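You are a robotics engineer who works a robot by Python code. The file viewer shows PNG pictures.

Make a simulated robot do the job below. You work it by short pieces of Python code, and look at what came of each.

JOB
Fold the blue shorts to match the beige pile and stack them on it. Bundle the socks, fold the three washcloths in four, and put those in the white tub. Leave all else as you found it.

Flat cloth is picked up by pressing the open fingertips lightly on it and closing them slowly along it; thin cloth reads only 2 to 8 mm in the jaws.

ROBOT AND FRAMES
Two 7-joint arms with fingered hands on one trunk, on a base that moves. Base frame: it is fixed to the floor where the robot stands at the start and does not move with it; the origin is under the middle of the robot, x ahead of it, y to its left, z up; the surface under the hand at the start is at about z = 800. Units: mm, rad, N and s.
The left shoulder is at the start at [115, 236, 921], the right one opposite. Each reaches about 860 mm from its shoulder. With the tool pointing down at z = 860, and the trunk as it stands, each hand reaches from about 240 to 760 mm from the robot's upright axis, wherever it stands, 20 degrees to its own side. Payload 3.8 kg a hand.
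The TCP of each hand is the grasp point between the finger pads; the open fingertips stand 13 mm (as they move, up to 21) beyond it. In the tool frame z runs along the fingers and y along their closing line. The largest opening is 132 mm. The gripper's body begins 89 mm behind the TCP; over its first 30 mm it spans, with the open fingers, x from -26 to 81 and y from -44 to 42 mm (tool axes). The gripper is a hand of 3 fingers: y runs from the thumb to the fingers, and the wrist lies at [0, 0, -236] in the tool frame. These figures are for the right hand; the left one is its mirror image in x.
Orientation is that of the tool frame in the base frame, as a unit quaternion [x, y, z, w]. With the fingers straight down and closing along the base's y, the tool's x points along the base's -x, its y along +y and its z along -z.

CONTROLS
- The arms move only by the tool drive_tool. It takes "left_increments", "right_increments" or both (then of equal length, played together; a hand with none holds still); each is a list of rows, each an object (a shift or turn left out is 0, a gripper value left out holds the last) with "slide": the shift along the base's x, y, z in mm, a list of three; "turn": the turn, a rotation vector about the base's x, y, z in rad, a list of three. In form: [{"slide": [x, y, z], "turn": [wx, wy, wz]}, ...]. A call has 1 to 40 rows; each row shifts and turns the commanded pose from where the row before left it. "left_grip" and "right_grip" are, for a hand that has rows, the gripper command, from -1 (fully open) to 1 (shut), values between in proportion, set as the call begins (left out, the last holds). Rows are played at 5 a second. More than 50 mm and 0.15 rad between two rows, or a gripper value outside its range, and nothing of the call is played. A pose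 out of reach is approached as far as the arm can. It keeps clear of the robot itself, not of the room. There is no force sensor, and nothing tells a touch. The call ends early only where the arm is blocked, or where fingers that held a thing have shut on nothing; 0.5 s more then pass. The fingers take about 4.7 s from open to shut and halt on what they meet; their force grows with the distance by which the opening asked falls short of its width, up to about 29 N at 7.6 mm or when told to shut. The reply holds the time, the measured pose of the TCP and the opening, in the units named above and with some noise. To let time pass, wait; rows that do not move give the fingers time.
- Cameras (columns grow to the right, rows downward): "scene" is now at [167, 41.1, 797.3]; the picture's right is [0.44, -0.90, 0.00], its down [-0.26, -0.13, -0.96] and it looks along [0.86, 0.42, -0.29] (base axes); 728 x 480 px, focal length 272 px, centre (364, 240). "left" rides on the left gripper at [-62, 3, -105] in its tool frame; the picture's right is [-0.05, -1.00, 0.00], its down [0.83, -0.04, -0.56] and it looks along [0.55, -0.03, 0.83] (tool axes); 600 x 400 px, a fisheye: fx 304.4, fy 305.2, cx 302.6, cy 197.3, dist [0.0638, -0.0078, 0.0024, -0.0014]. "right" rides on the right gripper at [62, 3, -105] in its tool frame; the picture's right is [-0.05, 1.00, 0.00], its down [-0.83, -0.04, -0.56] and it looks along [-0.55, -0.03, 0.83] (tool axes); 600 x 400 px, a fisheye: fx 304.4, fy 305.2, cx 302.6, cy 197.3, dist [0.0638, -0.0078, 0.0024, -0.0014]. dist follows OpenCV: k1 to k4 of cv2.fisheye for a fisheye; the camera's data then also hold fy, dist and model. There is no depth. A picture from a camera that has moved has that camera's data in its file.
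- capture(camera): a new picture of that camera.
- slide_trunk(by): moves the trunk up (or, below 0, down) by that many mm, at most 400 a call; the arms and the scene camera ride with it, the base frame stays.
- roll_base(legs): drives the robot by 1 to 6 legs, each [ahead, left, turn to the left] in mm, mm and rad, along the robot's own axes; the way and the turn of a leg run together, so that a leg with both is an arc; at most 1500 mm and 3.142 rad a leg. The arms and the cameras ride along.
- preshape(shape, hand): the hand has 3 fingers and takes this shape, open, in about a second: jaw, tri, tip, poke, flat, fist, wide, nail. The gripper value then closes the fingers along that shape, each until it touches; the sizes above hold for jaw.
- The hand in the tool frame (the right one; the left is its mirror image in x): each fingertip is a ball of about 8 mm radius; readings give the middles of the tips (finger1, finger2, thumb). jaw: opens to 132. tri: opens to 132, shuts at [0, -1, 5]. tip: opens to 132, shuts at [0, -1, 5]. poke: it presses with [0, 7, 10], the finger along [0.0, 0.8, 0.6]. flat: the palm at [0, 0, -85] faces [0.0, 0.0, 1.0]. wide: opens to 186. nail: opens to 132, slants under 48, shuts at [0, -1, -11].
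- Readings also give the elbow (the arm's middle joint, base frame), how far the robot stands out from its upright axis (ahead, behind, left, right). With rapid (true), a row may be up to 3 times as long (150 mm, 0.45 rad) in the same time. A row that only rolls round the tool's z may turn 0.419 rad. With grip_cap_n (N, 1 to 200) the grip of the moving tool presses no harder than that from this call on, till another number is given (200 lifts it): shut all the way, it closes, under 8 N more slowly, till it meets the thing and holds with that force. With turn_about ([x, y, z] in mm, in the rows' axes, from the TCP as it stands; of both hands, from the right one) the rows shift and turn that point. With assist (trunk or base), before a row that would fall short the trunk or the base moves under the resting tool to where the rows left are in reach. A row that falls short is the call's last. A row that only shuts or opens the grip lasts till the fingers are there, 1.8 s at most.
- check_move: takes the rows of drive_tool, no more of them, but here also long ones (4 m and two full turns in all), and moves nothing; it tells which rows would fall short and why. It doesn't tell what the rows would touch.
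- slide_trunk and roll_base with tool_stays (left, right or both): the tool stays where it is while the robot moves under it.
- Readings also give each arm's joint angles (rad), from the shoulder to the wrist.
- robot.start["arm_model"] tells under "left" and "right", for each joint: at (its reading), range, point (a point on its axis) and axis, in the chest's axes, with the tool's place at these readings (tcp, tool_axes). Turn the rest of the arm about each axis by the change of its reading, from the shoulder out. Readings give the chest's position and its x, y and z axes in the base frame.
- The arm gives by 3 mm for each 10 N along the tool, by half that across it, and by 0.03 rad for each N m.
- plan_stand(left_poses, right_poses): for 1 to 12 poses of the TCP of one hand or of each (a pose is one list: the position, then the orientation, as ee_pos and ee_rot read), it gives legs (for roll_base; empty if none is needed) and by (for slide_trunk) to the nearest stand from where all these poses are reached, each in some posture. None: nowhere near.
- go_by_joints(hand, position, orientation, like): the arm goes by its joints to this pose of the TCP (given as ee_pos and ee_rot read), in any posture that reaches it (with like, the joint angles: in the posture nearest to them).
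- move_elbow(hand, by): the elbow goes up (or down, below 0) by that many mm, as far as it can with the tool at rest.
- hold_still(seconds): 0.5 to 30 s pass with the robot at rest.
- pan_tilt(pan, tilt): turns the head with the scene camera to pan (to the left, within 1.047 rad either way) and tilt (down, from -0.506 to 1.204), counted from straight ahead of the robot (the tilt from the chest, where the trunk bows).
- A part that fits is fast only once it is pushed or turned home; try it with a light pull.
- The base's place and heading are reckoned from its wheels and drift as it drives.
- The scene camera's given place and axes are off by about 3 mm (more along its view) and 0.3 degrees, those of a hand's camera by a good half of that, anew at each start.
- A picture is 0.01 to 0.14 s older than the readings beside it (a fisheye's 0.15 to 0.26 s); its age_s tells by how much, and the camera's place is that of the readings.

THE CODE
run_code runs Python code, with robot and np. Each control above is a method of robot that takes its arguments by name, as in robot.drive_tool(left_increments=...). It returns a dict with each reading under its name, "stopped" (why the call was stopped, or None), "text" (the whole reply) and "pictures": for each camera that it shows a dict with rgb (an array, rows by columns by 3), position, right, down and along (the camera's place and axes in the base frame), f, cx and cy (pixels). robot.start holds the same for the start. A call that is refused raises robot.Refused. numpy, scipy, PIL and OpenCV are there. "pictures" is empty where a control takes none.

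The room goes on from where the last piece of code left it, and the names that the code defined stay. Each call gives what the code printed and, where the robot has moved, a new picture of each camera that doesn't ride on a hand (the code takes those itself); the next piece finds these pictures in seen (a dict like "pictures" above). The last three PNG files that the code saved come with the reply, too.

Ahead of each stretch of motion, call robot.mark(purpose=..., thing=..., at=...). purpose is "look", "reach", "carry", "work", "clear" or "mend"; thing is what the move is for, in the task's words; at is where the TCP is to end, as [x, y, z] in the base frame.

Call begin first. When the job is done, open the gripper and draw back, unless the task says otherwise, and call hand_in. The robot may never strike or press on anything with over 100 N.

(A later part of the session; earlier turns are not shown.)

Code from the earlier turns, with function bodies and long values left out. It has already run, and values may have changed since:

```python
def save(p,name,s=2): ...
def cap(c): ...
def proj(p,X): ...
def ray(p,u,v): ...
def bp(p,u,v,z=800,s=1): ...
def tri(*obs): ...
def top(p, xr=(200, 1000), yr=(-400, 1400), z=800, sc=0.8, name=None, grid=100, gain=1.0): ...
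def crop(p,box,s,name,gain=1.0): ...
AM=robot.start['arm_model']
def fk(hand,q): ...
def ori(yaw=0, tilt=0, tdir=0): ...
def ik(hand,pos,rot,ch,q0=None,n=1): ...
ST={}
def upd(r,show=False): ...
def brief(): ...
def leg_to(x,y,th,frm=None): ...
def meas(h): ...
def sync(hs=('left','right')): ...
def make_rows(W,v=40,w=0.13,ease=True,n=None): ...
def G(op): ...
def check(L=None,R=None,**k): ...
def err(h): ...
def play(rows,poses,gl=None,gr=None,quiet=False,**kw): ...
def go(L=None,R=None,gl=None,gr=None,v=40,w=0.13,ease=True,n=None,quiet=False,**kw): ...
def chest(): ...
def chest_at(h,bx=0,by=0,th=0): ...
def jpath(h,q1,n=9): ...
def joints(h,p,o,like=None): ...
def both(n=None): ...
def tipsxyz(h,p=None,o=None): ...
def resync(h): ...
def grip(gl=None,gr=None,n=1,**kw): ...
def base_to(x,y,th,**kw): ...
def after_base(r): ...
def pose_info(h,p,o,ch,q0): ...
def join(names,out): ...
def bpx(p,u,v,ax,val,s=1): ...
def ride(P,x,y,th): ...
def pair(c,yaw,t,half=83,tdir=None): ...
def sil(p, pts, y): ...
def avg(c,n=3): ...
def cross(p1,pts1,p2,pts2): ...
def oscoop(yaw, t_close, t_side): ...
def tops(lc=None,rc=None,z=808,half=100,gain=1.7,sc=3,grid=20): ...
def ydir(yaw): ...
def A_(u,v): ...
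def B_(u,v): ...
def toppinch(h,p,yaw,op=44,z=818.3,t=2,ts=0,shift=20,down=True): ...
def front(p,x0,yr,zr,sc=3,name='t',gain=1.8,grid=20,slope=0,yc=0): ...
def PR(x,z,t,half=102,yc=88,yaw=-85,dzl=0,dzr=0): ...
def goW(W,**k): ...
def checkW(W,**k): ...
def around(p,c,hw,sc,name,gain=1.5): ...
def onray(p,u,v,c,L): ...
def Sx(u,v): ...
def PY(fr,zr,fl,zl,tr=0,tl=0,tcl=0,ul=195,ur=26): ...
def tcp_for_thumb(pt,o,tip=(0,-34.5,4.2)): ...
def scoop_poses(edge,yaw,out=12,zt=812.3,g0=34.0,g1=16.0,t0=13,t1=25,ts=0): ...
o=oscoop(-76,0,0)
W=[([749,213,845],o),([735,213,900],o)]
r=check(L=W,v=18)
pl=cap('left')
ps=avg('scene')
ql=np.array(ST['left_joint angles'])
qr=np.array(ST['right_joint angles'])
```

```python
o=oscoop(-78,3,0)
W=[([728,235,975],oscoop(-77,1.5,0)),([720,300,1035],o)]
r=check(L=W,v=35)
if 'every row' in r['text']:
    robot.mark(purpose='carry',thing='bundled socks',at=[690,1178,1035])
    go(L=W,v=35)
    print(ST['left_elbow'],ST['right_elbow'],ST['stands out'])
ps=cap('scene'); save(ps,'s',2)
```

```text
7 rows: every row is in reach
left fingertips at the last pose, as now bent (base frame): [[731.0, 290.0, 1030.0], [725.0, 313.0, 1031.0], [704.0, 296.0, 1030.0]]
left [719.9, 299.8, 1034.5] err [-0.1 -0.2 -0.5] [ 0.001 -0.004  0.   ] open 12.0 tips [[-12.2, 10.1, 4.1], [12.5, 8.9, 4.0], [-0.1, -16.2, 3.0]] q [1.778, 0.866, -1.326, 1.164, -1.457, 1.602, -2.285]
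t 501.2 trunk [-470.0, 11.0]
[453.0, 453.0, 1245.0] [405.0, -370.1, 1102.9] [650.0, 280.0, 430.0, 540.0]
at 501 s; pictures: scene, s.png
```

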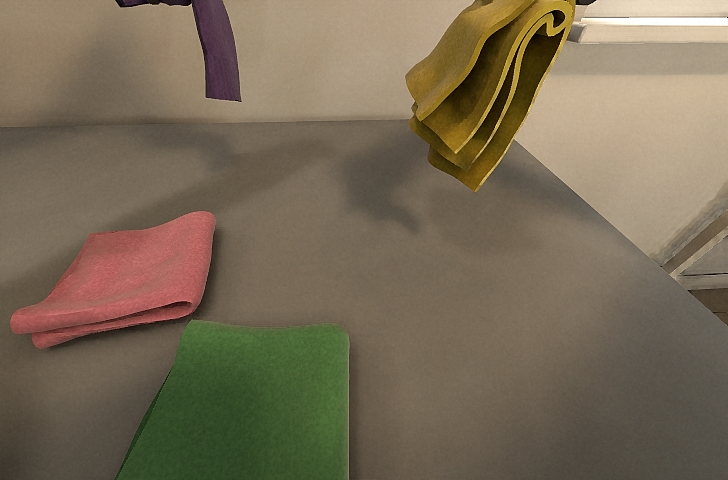

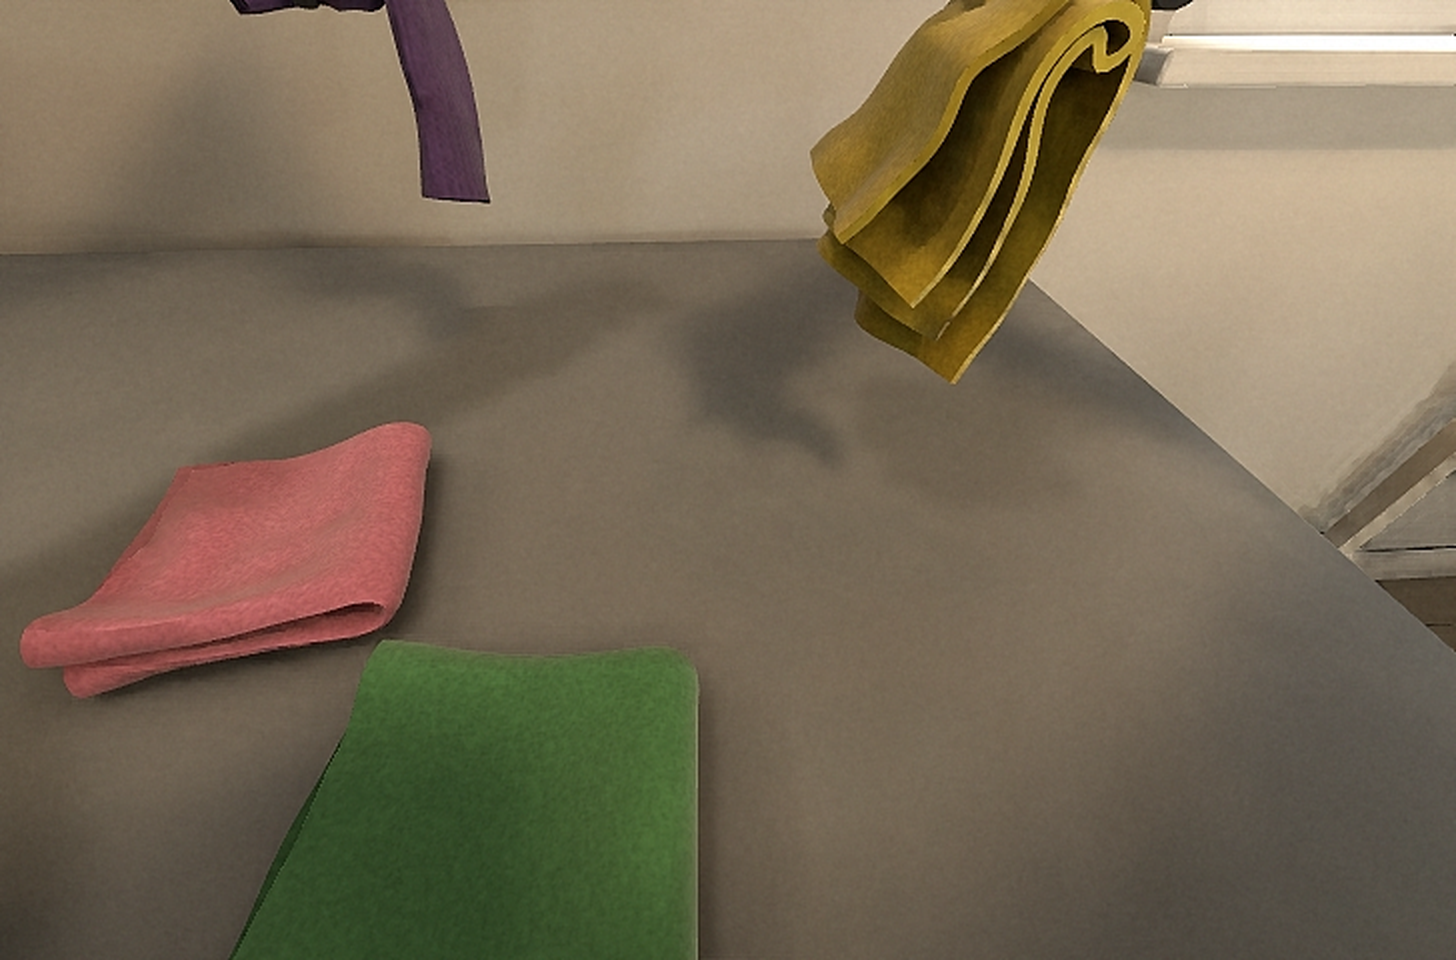

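```python
robot.mark(purpose='carry',thing='socks and yellow washcloth to the white tub',at=[690,1125,1035])
base_to(118,865,0.12)
ps=avg('scene'); save(ps,'s',2)
top(ps,xr=(200,1000),yr=(700,1400),z=893,sc=1.3,name='t',grid=50,gain=1.2)
pl=cap('left'); save(pl,'l',2)
print(ps['position'])
```

```text
left [676.1, 1126.9, 1034.2] [0.591, 0.806, 0.023, 0.018] open 12.0 q [1.778, 0.866, -1.326, 1.164, -1.457, 1.602, -2.286] elbow [396.0, 1252.2, 1245.0]
right [581.3, 803.3, 1034.4] [-0.064, 0.932, 0.355, -0.024] open 9.4 q [1.073, 1.028, -0.534, 1.82, 1.845, -1.382, -0.663] elbow [427.9, 429.1, 1102.9]
t 517.7 base [114.9, 854.0, 0.13] trunk [-470.0, 12.0]
[ 303.9  874.4 1032. ]
at 520 s; pictures: scene, s.png, t.png, l.png
```

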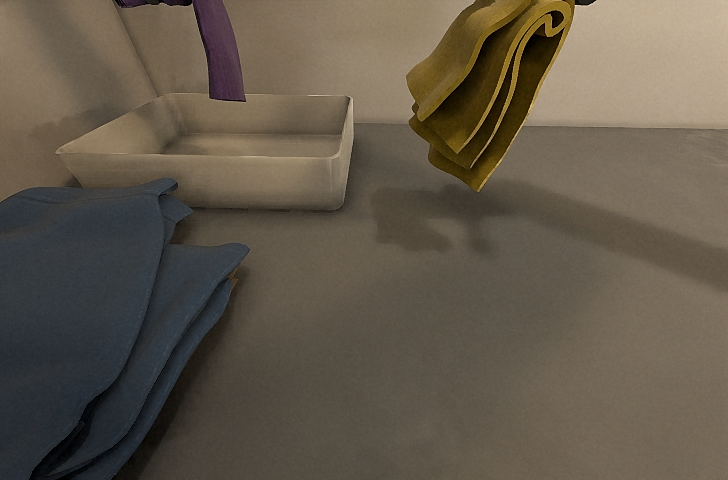

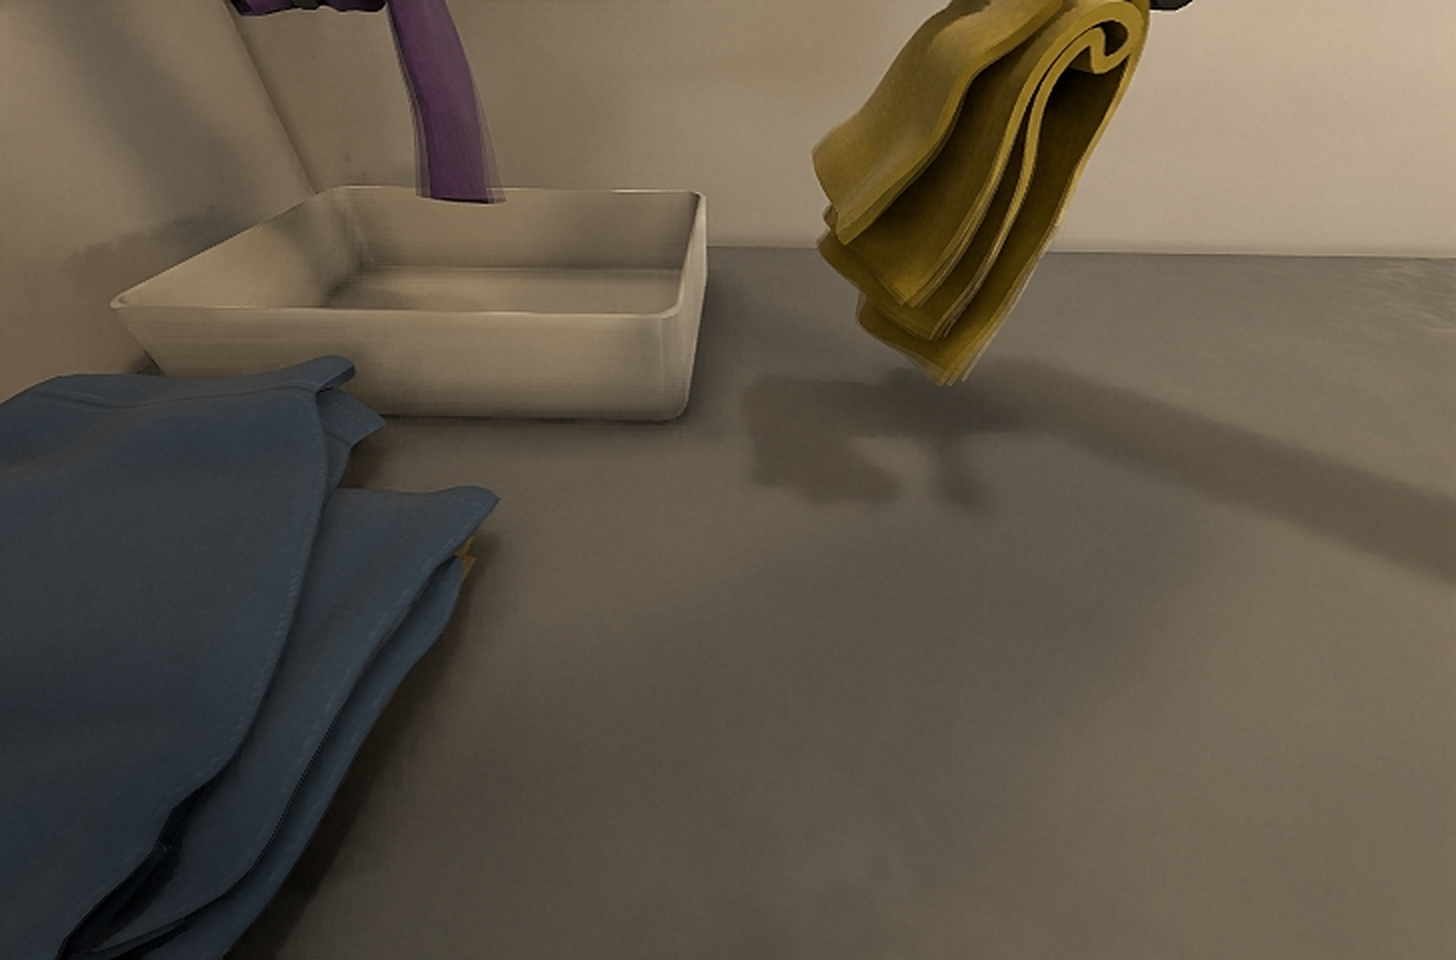

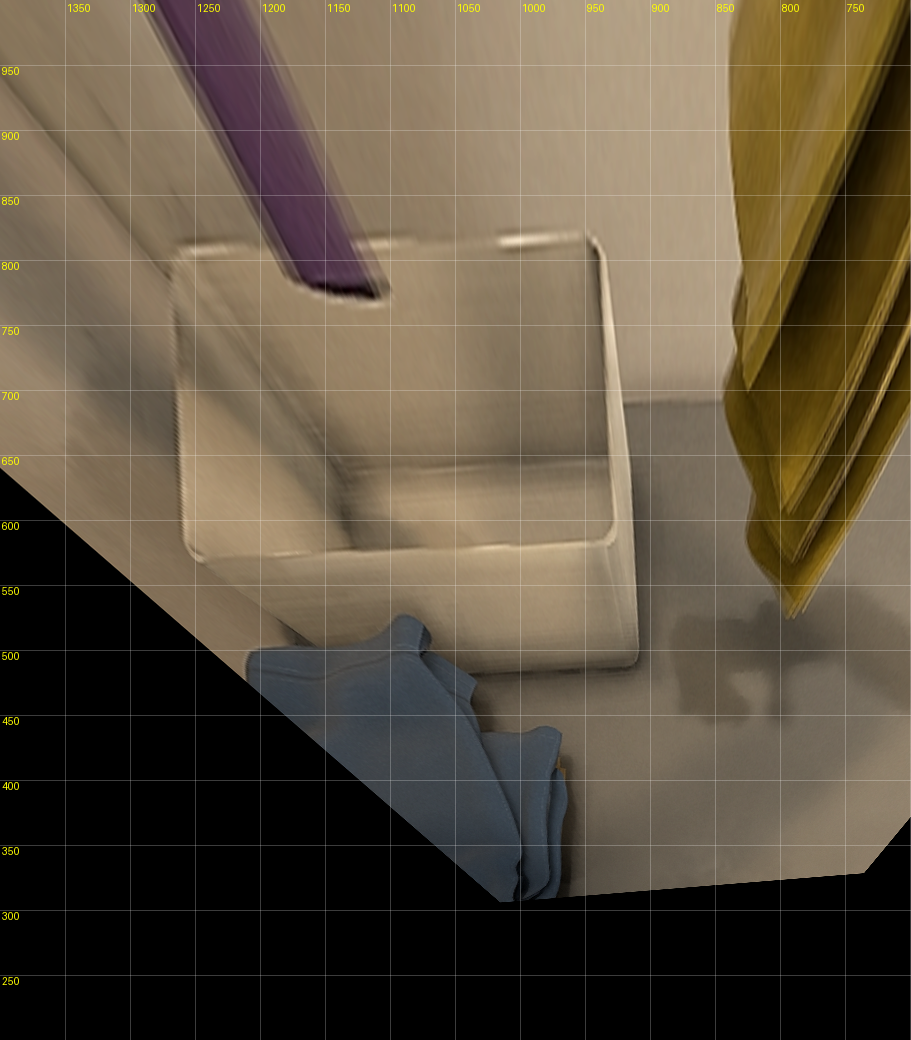

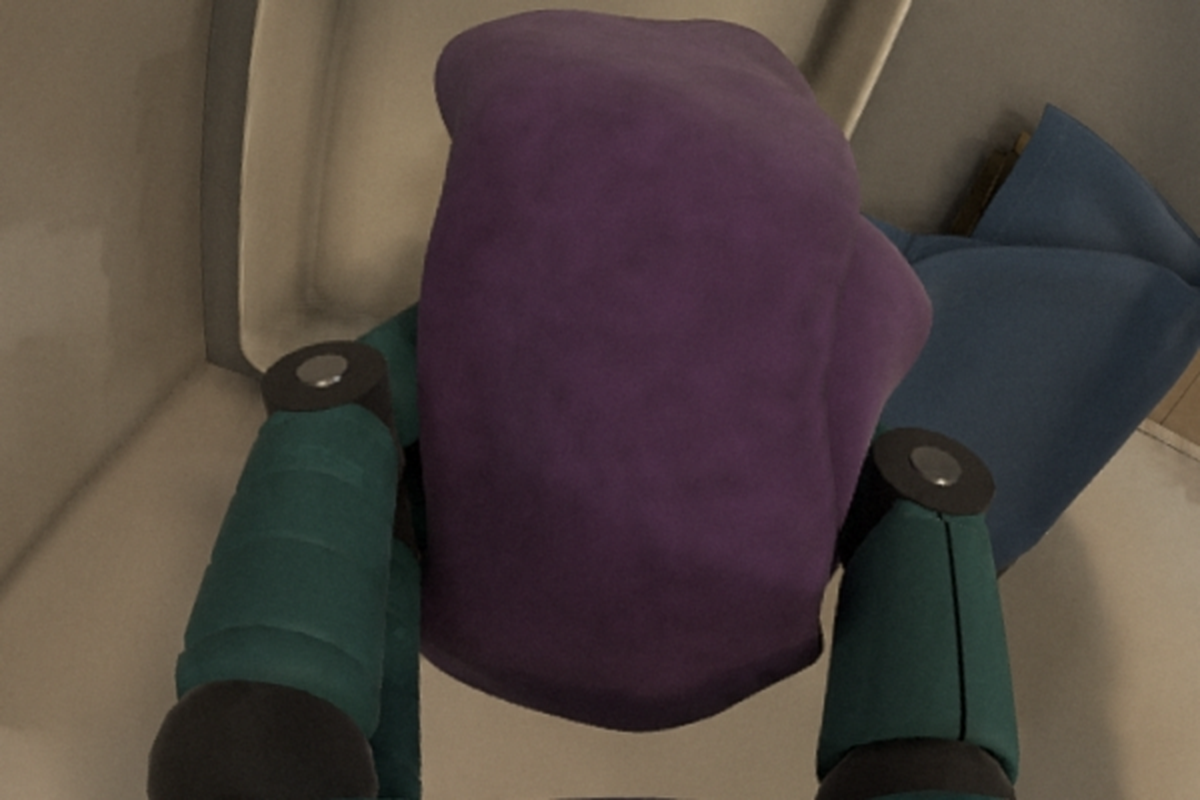

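```python
pr=cap('right'); save(pr,'r',2)
ps=avg('scene'); pl=avg('left')
S_={'nr':(675,315),'nl':(115,303),'fl':(335,187),'fr':(700,191),'nm':(400,311),'fm':(580,189)}
for z in (870,880,890):
    print(z,{k:bp(ps,u/2,v/2,z).round()[:2].tolist() for k,(u,v) in S_.items()})
    print('  left far rim',[bp(pl,u/2,v/2,z).round()[:2].tolist() for u,v in [(257,20),(245,150),(240,280),(246,355)]],'near rim',[bp(pl,u/2,v/2,z).round()[:2].tolist() for u,v in [(905,10),(850,130)]])
print('bottom',[bp(ps,u/2,v/2,804).round().tolist() for u,v in [(675,420),(400,415)]])
print('floor far',[bp(ps,u/2,v/2,808).round().tolist() for u,v in [(360,270),(670,272)]],[bp(pl,u/2,v/2,808).round().tolist() for u,v in [(335,20),(312,290)]])
```

```text
870 {'nr': [630.0, 935.0], 'nl': [617.0, 1312.0], 'fl': [886.0, 1328.0], 'fr': [902.0, 951.0], 'nm': [621.0, 1115.0], 'fm': [899.0, 1074.0]}
  left far rim [[862.0, 1108.0], [858.0, 1171.0], [855.0, 1244.0], [849.0, 1293.0]] near rim [[596.0, 1009.0], [594.0, 1067.0]]
880 {'nr': [610.0, 932.0], 'nl': [598.0, 1285.0], 'fl': [850.0, 1300.0], 'fr': [865.0, 947.0], 'nm': [601.0, 1101.0], 'fm': [862.0, 1062.0]}
  left far rim [[856.0, 1106.0], [852.0, 1167.0], [849.0, 1238.0], [844.0, 1284.0]] near rim [[599.0, 1011.0], [598.0, 1067.0]]
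890 {'nr': [590.0, 928.0], 'nl': [578.0, 1258.0], 'fl': [814.0, 1272.0], 'fr': [828.0, 942.0], 'nm': [582.0, 1086.0], 'fm': [826.0, 1050.0]}
  left far rim [[850.0, 1104.0], [846.0, 1163.0], [843.0, 1231.0], [838.0, 1276.0]] near rim [[603.0, 1013.0], [601.0, 1067.0]]
bottom [[605.0, 936.0, 804.0], [596.0, 1130.0, 804.0]]
floor far [[828.0, 1297.0, 808.0], [849.0, 978.0, 808.0]] [[852.0, 1107.0, 808.0], [838.0, 1274.0, 808.0]]
at 523 s; pictures: r.png
```

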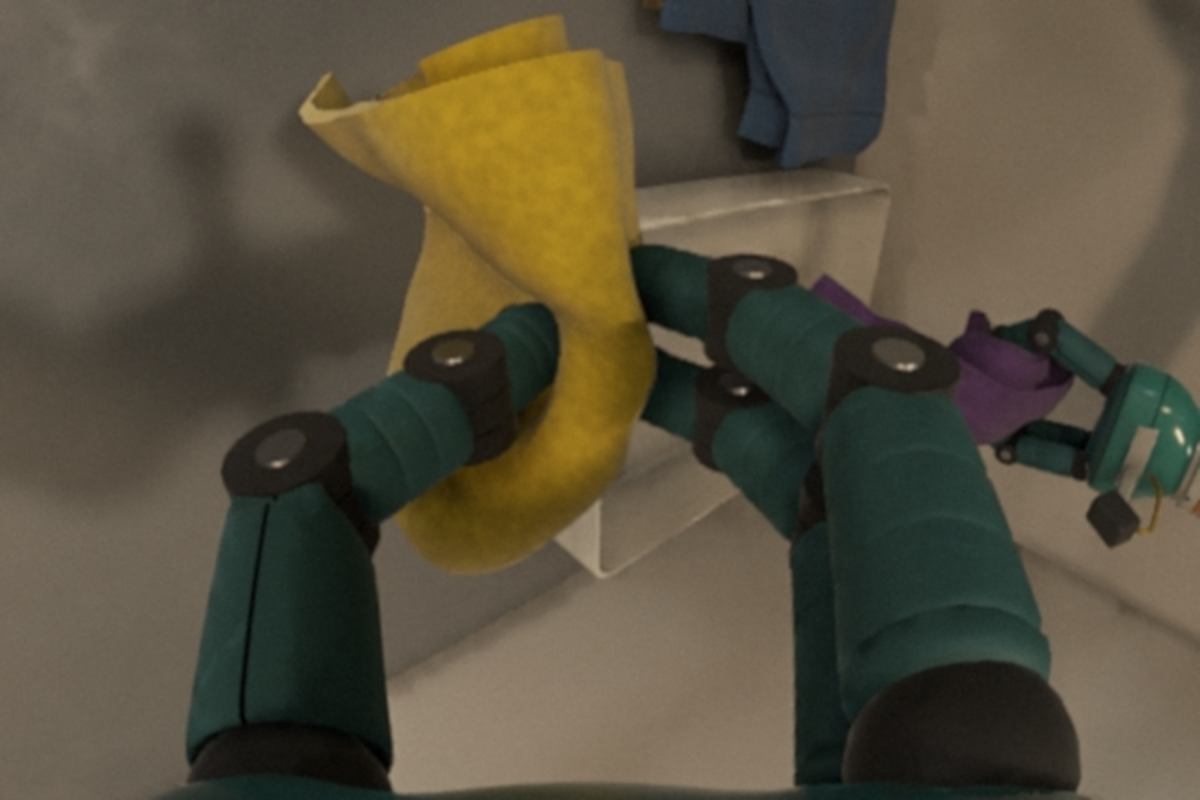

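```python
pr=avg('right'); ps=avg('scene')
pR,oR=meas('right'); pL,oL=meas('left')
for n,a,b in [('loop',(1125,40),(315,100)),('lowest',(955,383),(563,17)),('top corner',(845,243),(600,52)),('top corner b',(845,243),(622,62)),('2nd',(913,306),(622,62)),('2nd b',(913,306),(600,52))]:
    X,e=tri((ps,*a,2),(pr,*b,2)); print(n,X,e,(X-pR).round())
for a,b in [((420,197),(825,275)),((490,202),(825,275)),((490,202),(812,290))]:
    X,e=tri((ps,*a,2),(pr,*b,2)); print('cuff',X,e,(X-pL).round())
crop(pr,(130,0,600,320),3,'r',1.5)
crop(ps,(80,0,620,240),3,'s',1.5)
```

```text
loop [ 532.7  761.1 1014.7] [6.4, 6.4] [-49. -42. -20.]
lowest [490.4 829.  940. ] [30.2, 30.2] [-91.  26. -94.]
top corner [516.4 852.  961.8] [5.3, 5.3] [-65.  49. -73.]
top corner b [518.  854.4 964.1] [9.0, 9.0] [-63.  51. -70.]
2nd [509.2 839.8 958.4] [26.0, 26.0] [-72.  36. -76.]
2nd b [508.2 837.8 955.4] [22.4, 22.4] [-73.  34. -79.]
cuff [ 633.1 1081.9  936.5] [0.2, 0.2] [-43. -45. -98.]
cuff [ 621.1 1038.3  947.3] [10.0, 10.0] [-55. -89. -87.]
cuff [ 634.  1043.8  940.9] [7.3, 7.3] [-42. -83. -93.]
at 523 s; pictures: r.png, s.png
```

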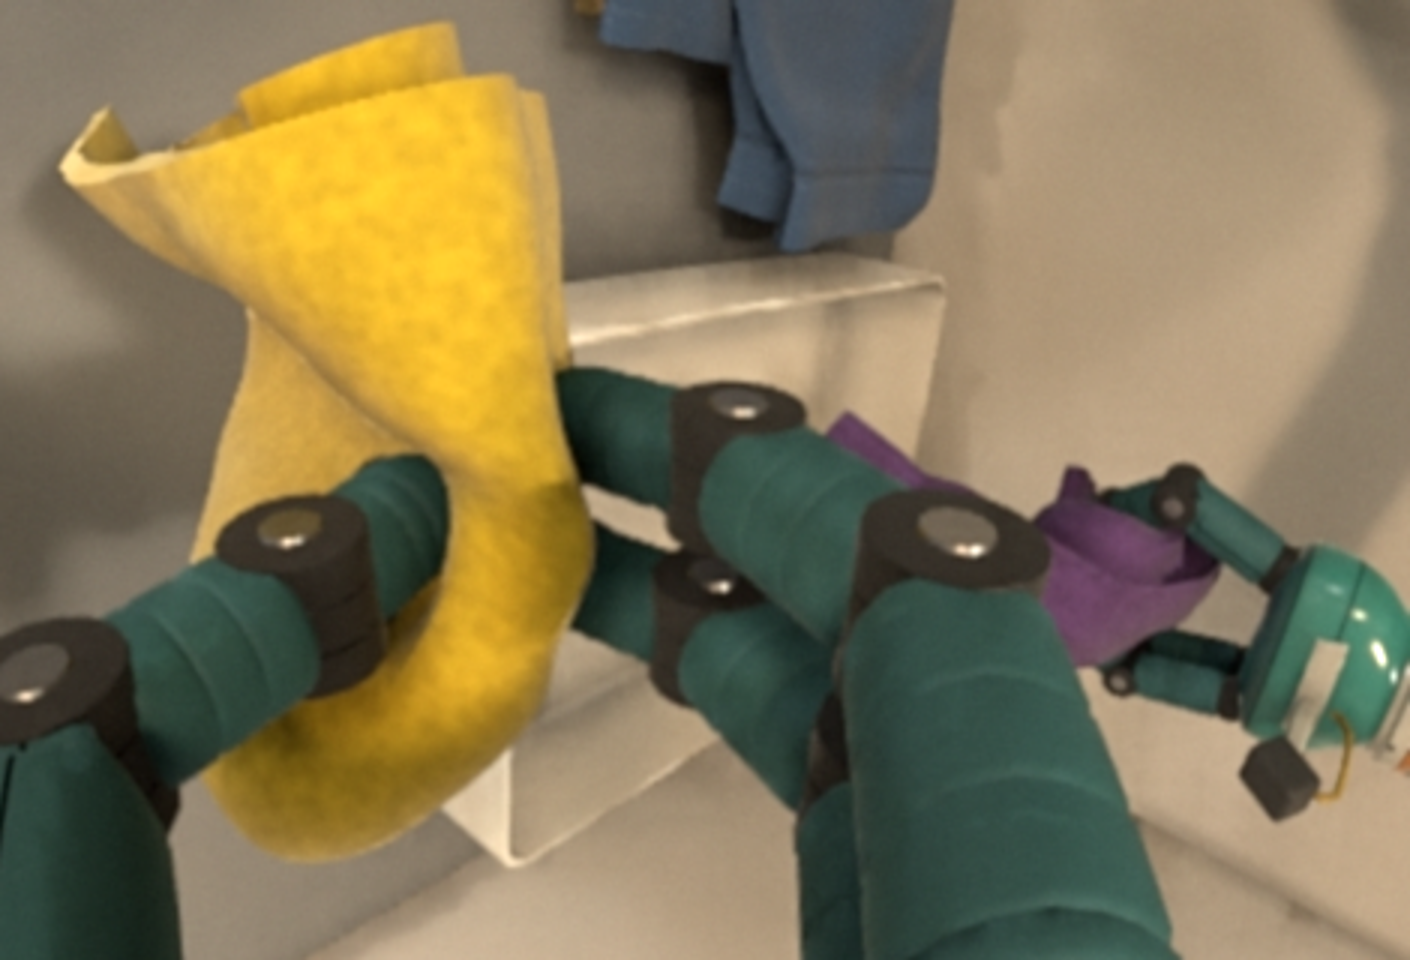

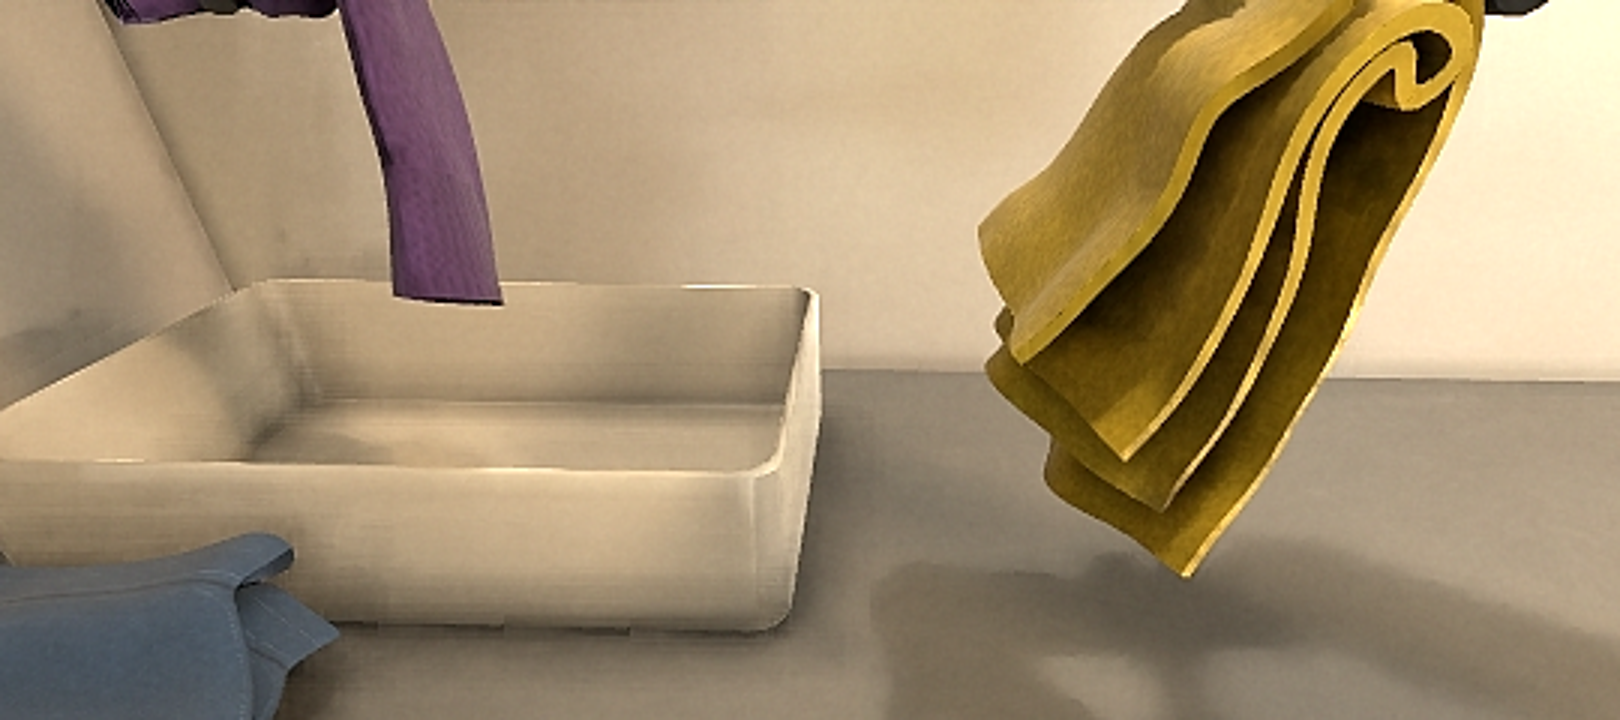

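```python
ql=np.array(ST['left_joint angles']); qr=np.array(ST['right_joint angles'])
print(AM['left']['range'],AM['right']['range'])
print(chest()[0],chest_at(249,114.9,854,0.13)[0])
ql2=ql.copy(); ql2[6]+=np.pi
for b in [(114.9,854,0.13),(118,900,0.13),(118,900,0.2)]:
  for h in (249,235):
    ch=chest_at(h,*b); print('base',b,h)
    for t in (5,10): pose_info('left',np.array([708,1208,828.]),ori(95,t,10),ch,ql2)
    pose_info('right',np.array([715,1008,830.]),oscoop(2,24,0),ch,qr)
    pose_info('right',np.array([700,1110,925.]),oscoop(2,42,0),ch,qr)
    pose_info('right',np.array([695,1110,1000.]),oscoop(2,42,0),ch,qr)
```

```text
[[-1.15192, 2.96706], [-0.40143, 2.56563], [-2.56563, 2.56563], [0.03491, 2.51327], [-2.86234, 2.86234], [-2.00713, 2.00713], [-3.00197, 3.00197]] [[-1.15192, 2.96706], [-0.40143, 2.56563], [-2.56563, 2.56563], [0.03491, 2.51327], [-2.86234, 2.86234], [-2.00713, 2.00713], [-3.00197, 3.00197]]
[ 106.8  855.  1174. ] [ 103.54661632  852.51568907 1172.258     ]
base (114.9, 854, 0.13) 249
left [ 708. 1208.  828.] e 0 q [ 1.45  0.71 -1.39  0.78 -1.55  1.25  0.32] elbow [ 399. 1240. 1134.] wrist [ 688. 1204. 1063.] d 596
left [ 708. 1208.  828.] e 0 q [ 1.43  0.8  -1.41  0.97 -1.62  1.15  0.44] elbow [ 386. 1265. 1139.] wrist [ 668. 1201. 1061.] d 576
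right [ 715. 1008.  830.] e 4 q [ 1.57  0.03 -1.29  0.19  1.88 -1.13 -1.14] elbow [ 455.  772. 1113.] wrist [ 712.  909. 1046.] d 623
right [ 700. 1110.  925.] e 4 q [ 1.67 -0.02 -1.23  0.19  2.13 -1.05 -1.17] elbow [ 449.  793. 1142.] wrist [ 700.  950. 1100.] d 623
right [ 695. 1110. 1000.] e 0 q [ 1.68  0.09 -0.84  0.44  1.69 -1.18 -0.93] elbow [ 467.  765. 1164.] wrist [ 701.  952. 1176.] d 618
base (114.9, 854, 0.13) 235
left [ 708. 1208.  828.] e 0 q [ 1.5   0.79 -1.39  0.9  -1.56  1.27  0.38] elbow [ 401. 1257. 1129.] wrist [ 688. 1204. 1063.] d 585
left [ 708. 1208.  828.] e 0 q [ 1.48  0.87 -1.4   1.06 -1.63  1.17  0.49] elbow [ 388. 1278. 1133.] wrist [ 668. 1201. 1061.] d 565
right [ 715. 1008.  830.] e 0 q [ 1.54  0.12 -0.94  0.43  1.47 -1.22 -0.99] elbow [ 476.  743. 1090.] wrist [ 718.  912. 1046.] d 618
right [ 700. 1110.  925.] e 0 q [ 1.64  0.06 -0.85  0.42  1.66 -1.11 -1.  ] elbow [ 471.  767. 1117.] wrist [ 706.  952. 1101.] d 619
right [ 695. 1110. 1000.] e 0 q [ 1.7   0.15 -0.81  0.59  1.62 -1.2  -0.83] elbow [ 483.  749. 1144.] wrist [ 701.  952. 1176.] d 610
base (118, 900, 0.13) 249
left [ 708. 1208.  828.] e 0 q [ 1.46  0.69 -1.41  0.88 -1.58  1.25  0.46] elbow [ 407. 1278. 1136.] wrist [ 688. 1204. 1063.] d 586
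left [ 708. 1208.  828.] e 0 q [ 1.45  0.76 -1.43  1.05 -1.65  1.16  0.57] elbow [ 397. 1299. 1140.] wrist [ 668. 1201. 1061.] d 566
right [ 715. 1008.  830.] e 0 q [ 1.4   0.25 -0.95  0.64  1.46 -1.22 -0.95] elbow [ 481.  734. 1085.] wrist [ 718.  912. 1046.] d 607
right [ 700. 1110.  925.] e 0 q [ 1.46  0.2  -0.84  0.69  1.6  -1.12 -0.92] elbow [ 481.  754. 1102.] wrist [ 706.  952. 1101.] d 603
right [ 695. 1110. 1000.] e 0 q [ 1.57  0.3  -0.93  0.82  1.72 -1.16 -0.78] elbow [ 494.  738. 1146.] wrist [ 701.  952. 1176.] d 592
base (118, 900, 0.13) 235
left [ 708. 1208.  828.] e 0 q [ 1.52  0.76 -1.4   0.98 -1.59  1.27  0.51] elbow [ 410. 1292. 1130.] wrist [ 688. 1204. 1063.] d 575
left [ 708. 1208.  828.] e 0 q [ 1.5   0.82 -1.41  1.13 -1.66  1.19  0.62] elbow [ 399. 1311. 1133.] wrist [ 668. 1201. 1061.] d 555
right [ 715. 1008.  830.] e 0 q [ 1.43  0.32 -0.95  0.78  1.44 -1.25 -0.86] elbow [ 493.  717. 1069.] wrist [ 718.  912. 1046.] d 596
right [ 700. 1110.  925.] e 0 q [ 1.51  0.27 -0.88  0.81  1.62 -1.12 -0.83] elbow [ 494.  740. 1091.] wrist [ 706.  952. 1101.] d 593
right [ 695. 1110. 1000.] e 0 q [ 1.58  0.31 -0.8   0.89  1.59 -1.23 -0.72] elbow [ 502.  735. 1121.] wrist [ 701.  952. 1176.] d 585
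base (118, 900, 0.2) 249
left [ 708. 1208.  828.] e 0 q [ 1.5   0.54 -1.41  0.71 -1.57  1.26  0.36] elbow [ 400. 1252. 1131.] wrist [ 688. 1204. 1063.] d 602
left [ 708. 1208.  828.] e 0 q [ 1.48  0.63 -1.43  0.91 -1.64  1.17  0.5 ] elbow [ 389. 1280. 1135.] wrist [ 668. 1201. 1061.] d 583
right [ 715. 1008.  830.] e 0 q [ 1.33  0.39 -0.95  0.83  1.44 -1.23 -0.84] elbow [ 498.  712. 1074.] wrist [ 718.  912. 1046.] d 591
right [ 700. 1110.  925.] e 0 q [ 1.38  0.32 -0.82  0.87  1.56 -1.12 -0.81] elbow [ 499.  736. 1089.] wrist [ 706.  952. 1101.] d 587
right [ 695. 1110. 1000.] e 0 q [ 1.52  0.42 -0.93  0.97  1.7  -1.14 -0.69] elbow [ 513.  722. 1139.] wrist [ 701.  952. 1176.] d 576
base (118, 900, 0.2) 235
left [ 708. 1208.  828.] e 0 q [ 1.55  0.62 -1.4   0.83 -1.58  1.28  0.43] elbow [ 403. 1271. 1126.] wrist [ 688. 1204. 1063.] d 591
left [ 708. 1208.  828.] e 0 q [ 1.54  0.7  -1.42  1.01 -1.65  1.19  0.55] elbow [ 392. 1294. 1129.] wrist [ 668. 1201. 1061.] d 571
right [ 715. 1008.  830.] e 0 q [ 1.36  0.44 -0.93  0.94  1.42 -1.25 -0.77] elbow [ 509.  699. 1061.] wrist [ 718.  912. 1046.] d 580
right [ 700. 1110.  925.] e 0 q [ 1.46  0.4  -0.91  0.96  1.63 -1.08 -0.74] elbow [ 513.  723. 1086.] wrist [ 706.  952. 1101.] d 577
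right [ 695. 1110. 1000.] e 0 q [ 1.52  0.42 -0.79  1.03  1.56 -1.22 -0.63] elbow [ 519.  723. 1111.] wrist [ 701.  952. 1176.] d 568
at 523 s; pictures: none, as the robot has not moved
```

```python
print('wall',bp(pl,207/2,360/2,804).round(),bp(ps,140/2,360/2,804).round())
o1=ori(10,3.5,12); o2=ori(94,4,10)
W=[([700,1100,1000],o1),([708,1075,945],o2)]
Wt=[([708,1095,908],o2),([708,1135,885],o2),([708,1180,852],o2),([708,1205,830],o2)]
r=check(L=W+Wt,v=30,w=0.14)
if 'every row' in r['text']:
    robot.mark(purpose='carry',thing='bundled socks into the white tub',at=[708,1205,830])
    go(L=W,v=30,w=0.14)
ps=avg('scene'); crop(ps,(40,0,400,240),4,'s',1.5)
pl=cap('left'); save(pl,'l',2)
```

```text
wall [ 923. 1367.  804.] [ 650. 1377.  804.]
29 rows: every row is in reach
left fingertips at the last pose, as now bent (base frame): [[699.0, 1215.0, 824.0], [701.0, 1191.0, 825.0], [725.0, 1205.0, 828.0]]
left [707.8, 1073.3, 944.5] err [-0.2 -1.7 -0.5] [ 0.    -0.     0.004] open 10.1 tips [[-12.8, 6.7, 3.7], [11.3, 6.2, 3.9], [0.1, -14.5, 3.3]] q [1.719, 0.661, -1.449, 1.0, -1.468, 1.415, 0.632]
t 527.8 trunk [-470.0, 12.0]
at 529 s; pictures: scene, s.png, l.png
```

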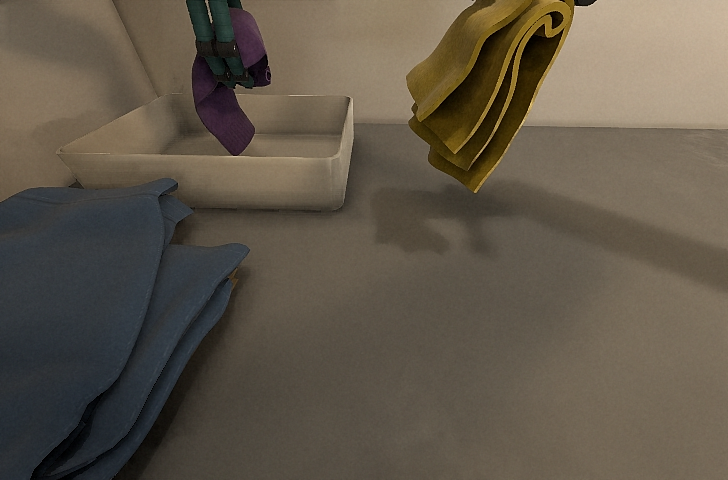

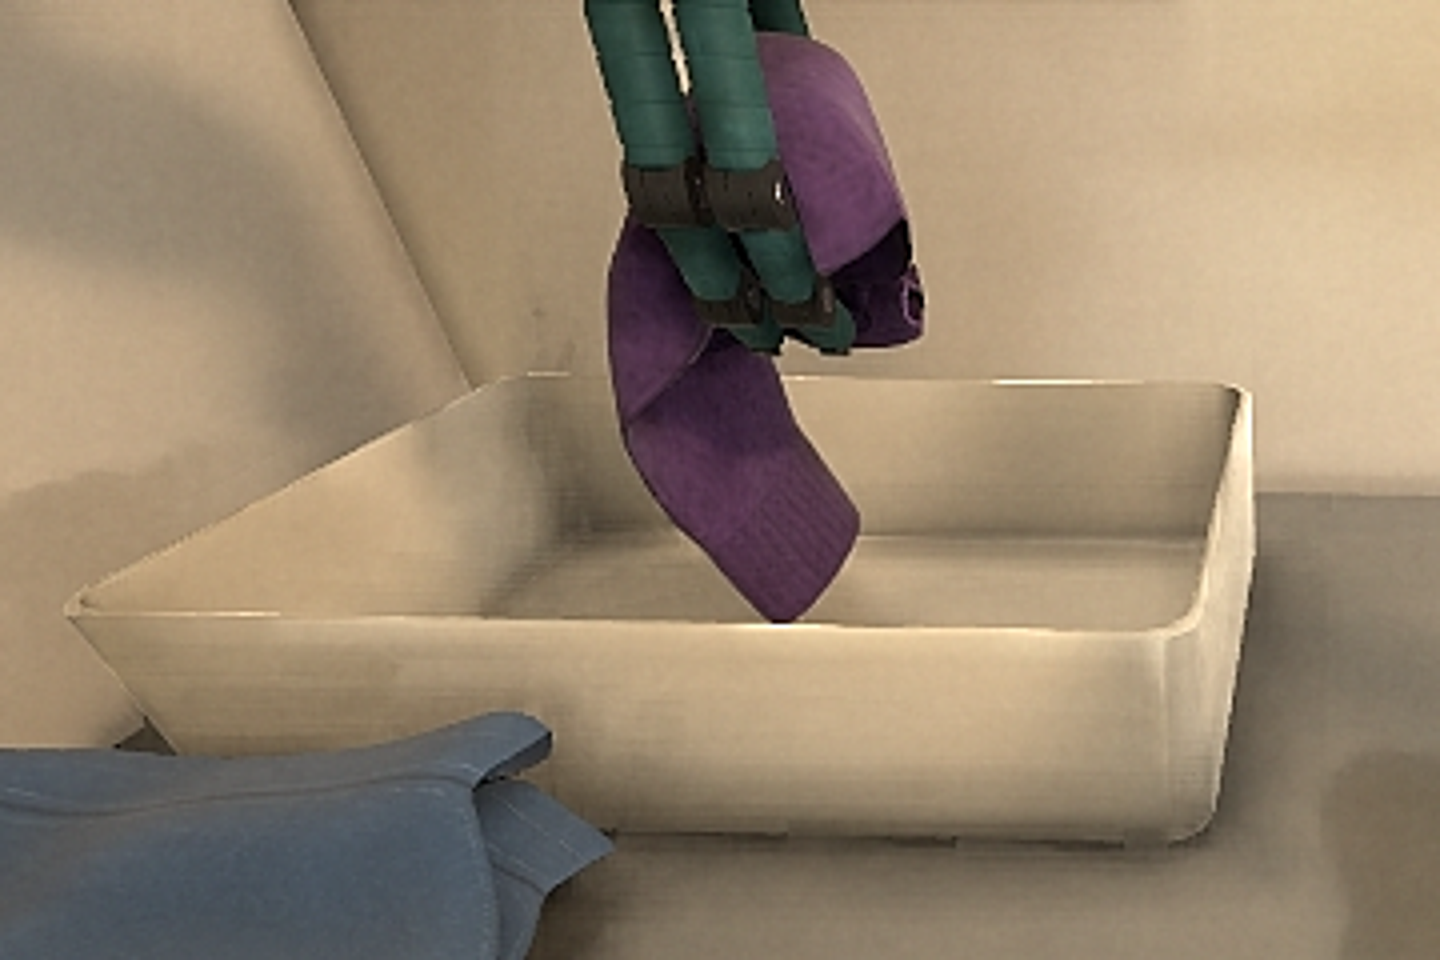

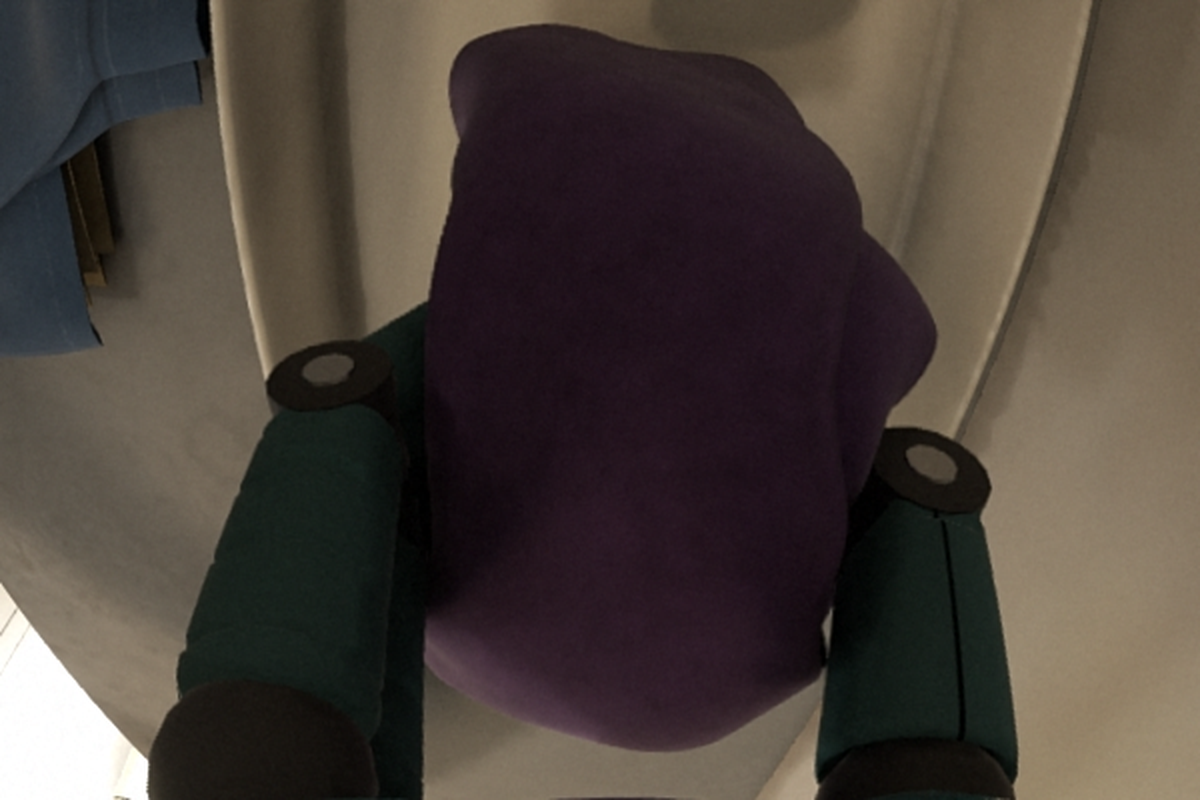

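```python
Wt=[([708,1092,910],o2),([708,1130,884],o2),([708,1178,852],o2),([708,1205,831],o2)]
r=check(L=Wt,v=16)
if 'every row' in r['text']:
    go(L=Wt,v=16)
ps=avg('scene'); crop(ps,(40,0,400,240),4,'s',1.5)
pl=cap('left'); save(pl,'l',2)
pr=cap('right'); crop(pr,(300,50,600,300),4,'r',1.5)
```

```text
13 rows: every row is in reach
left fingertips at the last pose, as now bent (base frame): [[701.0, 1215.0, 826.0], [704.0, 1191.0, 826.0], [724.0, 1205.0, 829.0]]
left [708.7, 1203.2, 830.8] err [ 0.7 -1.8 -0.2] [-0.001 -0.002  0.004] open 10.1 tips [[-12.8, 6.7, 3.7], [11.3, 6.2, 3.9], [0.1, -14.5, 3.3]] q [1.492, 0.723, -1.457, 0.796, -1.491, 1.237, 0.318]
t 531.6 trunk [-470.0, 12.0]
at 532 s; pictures: scene, s.png, l.png, r.png
```

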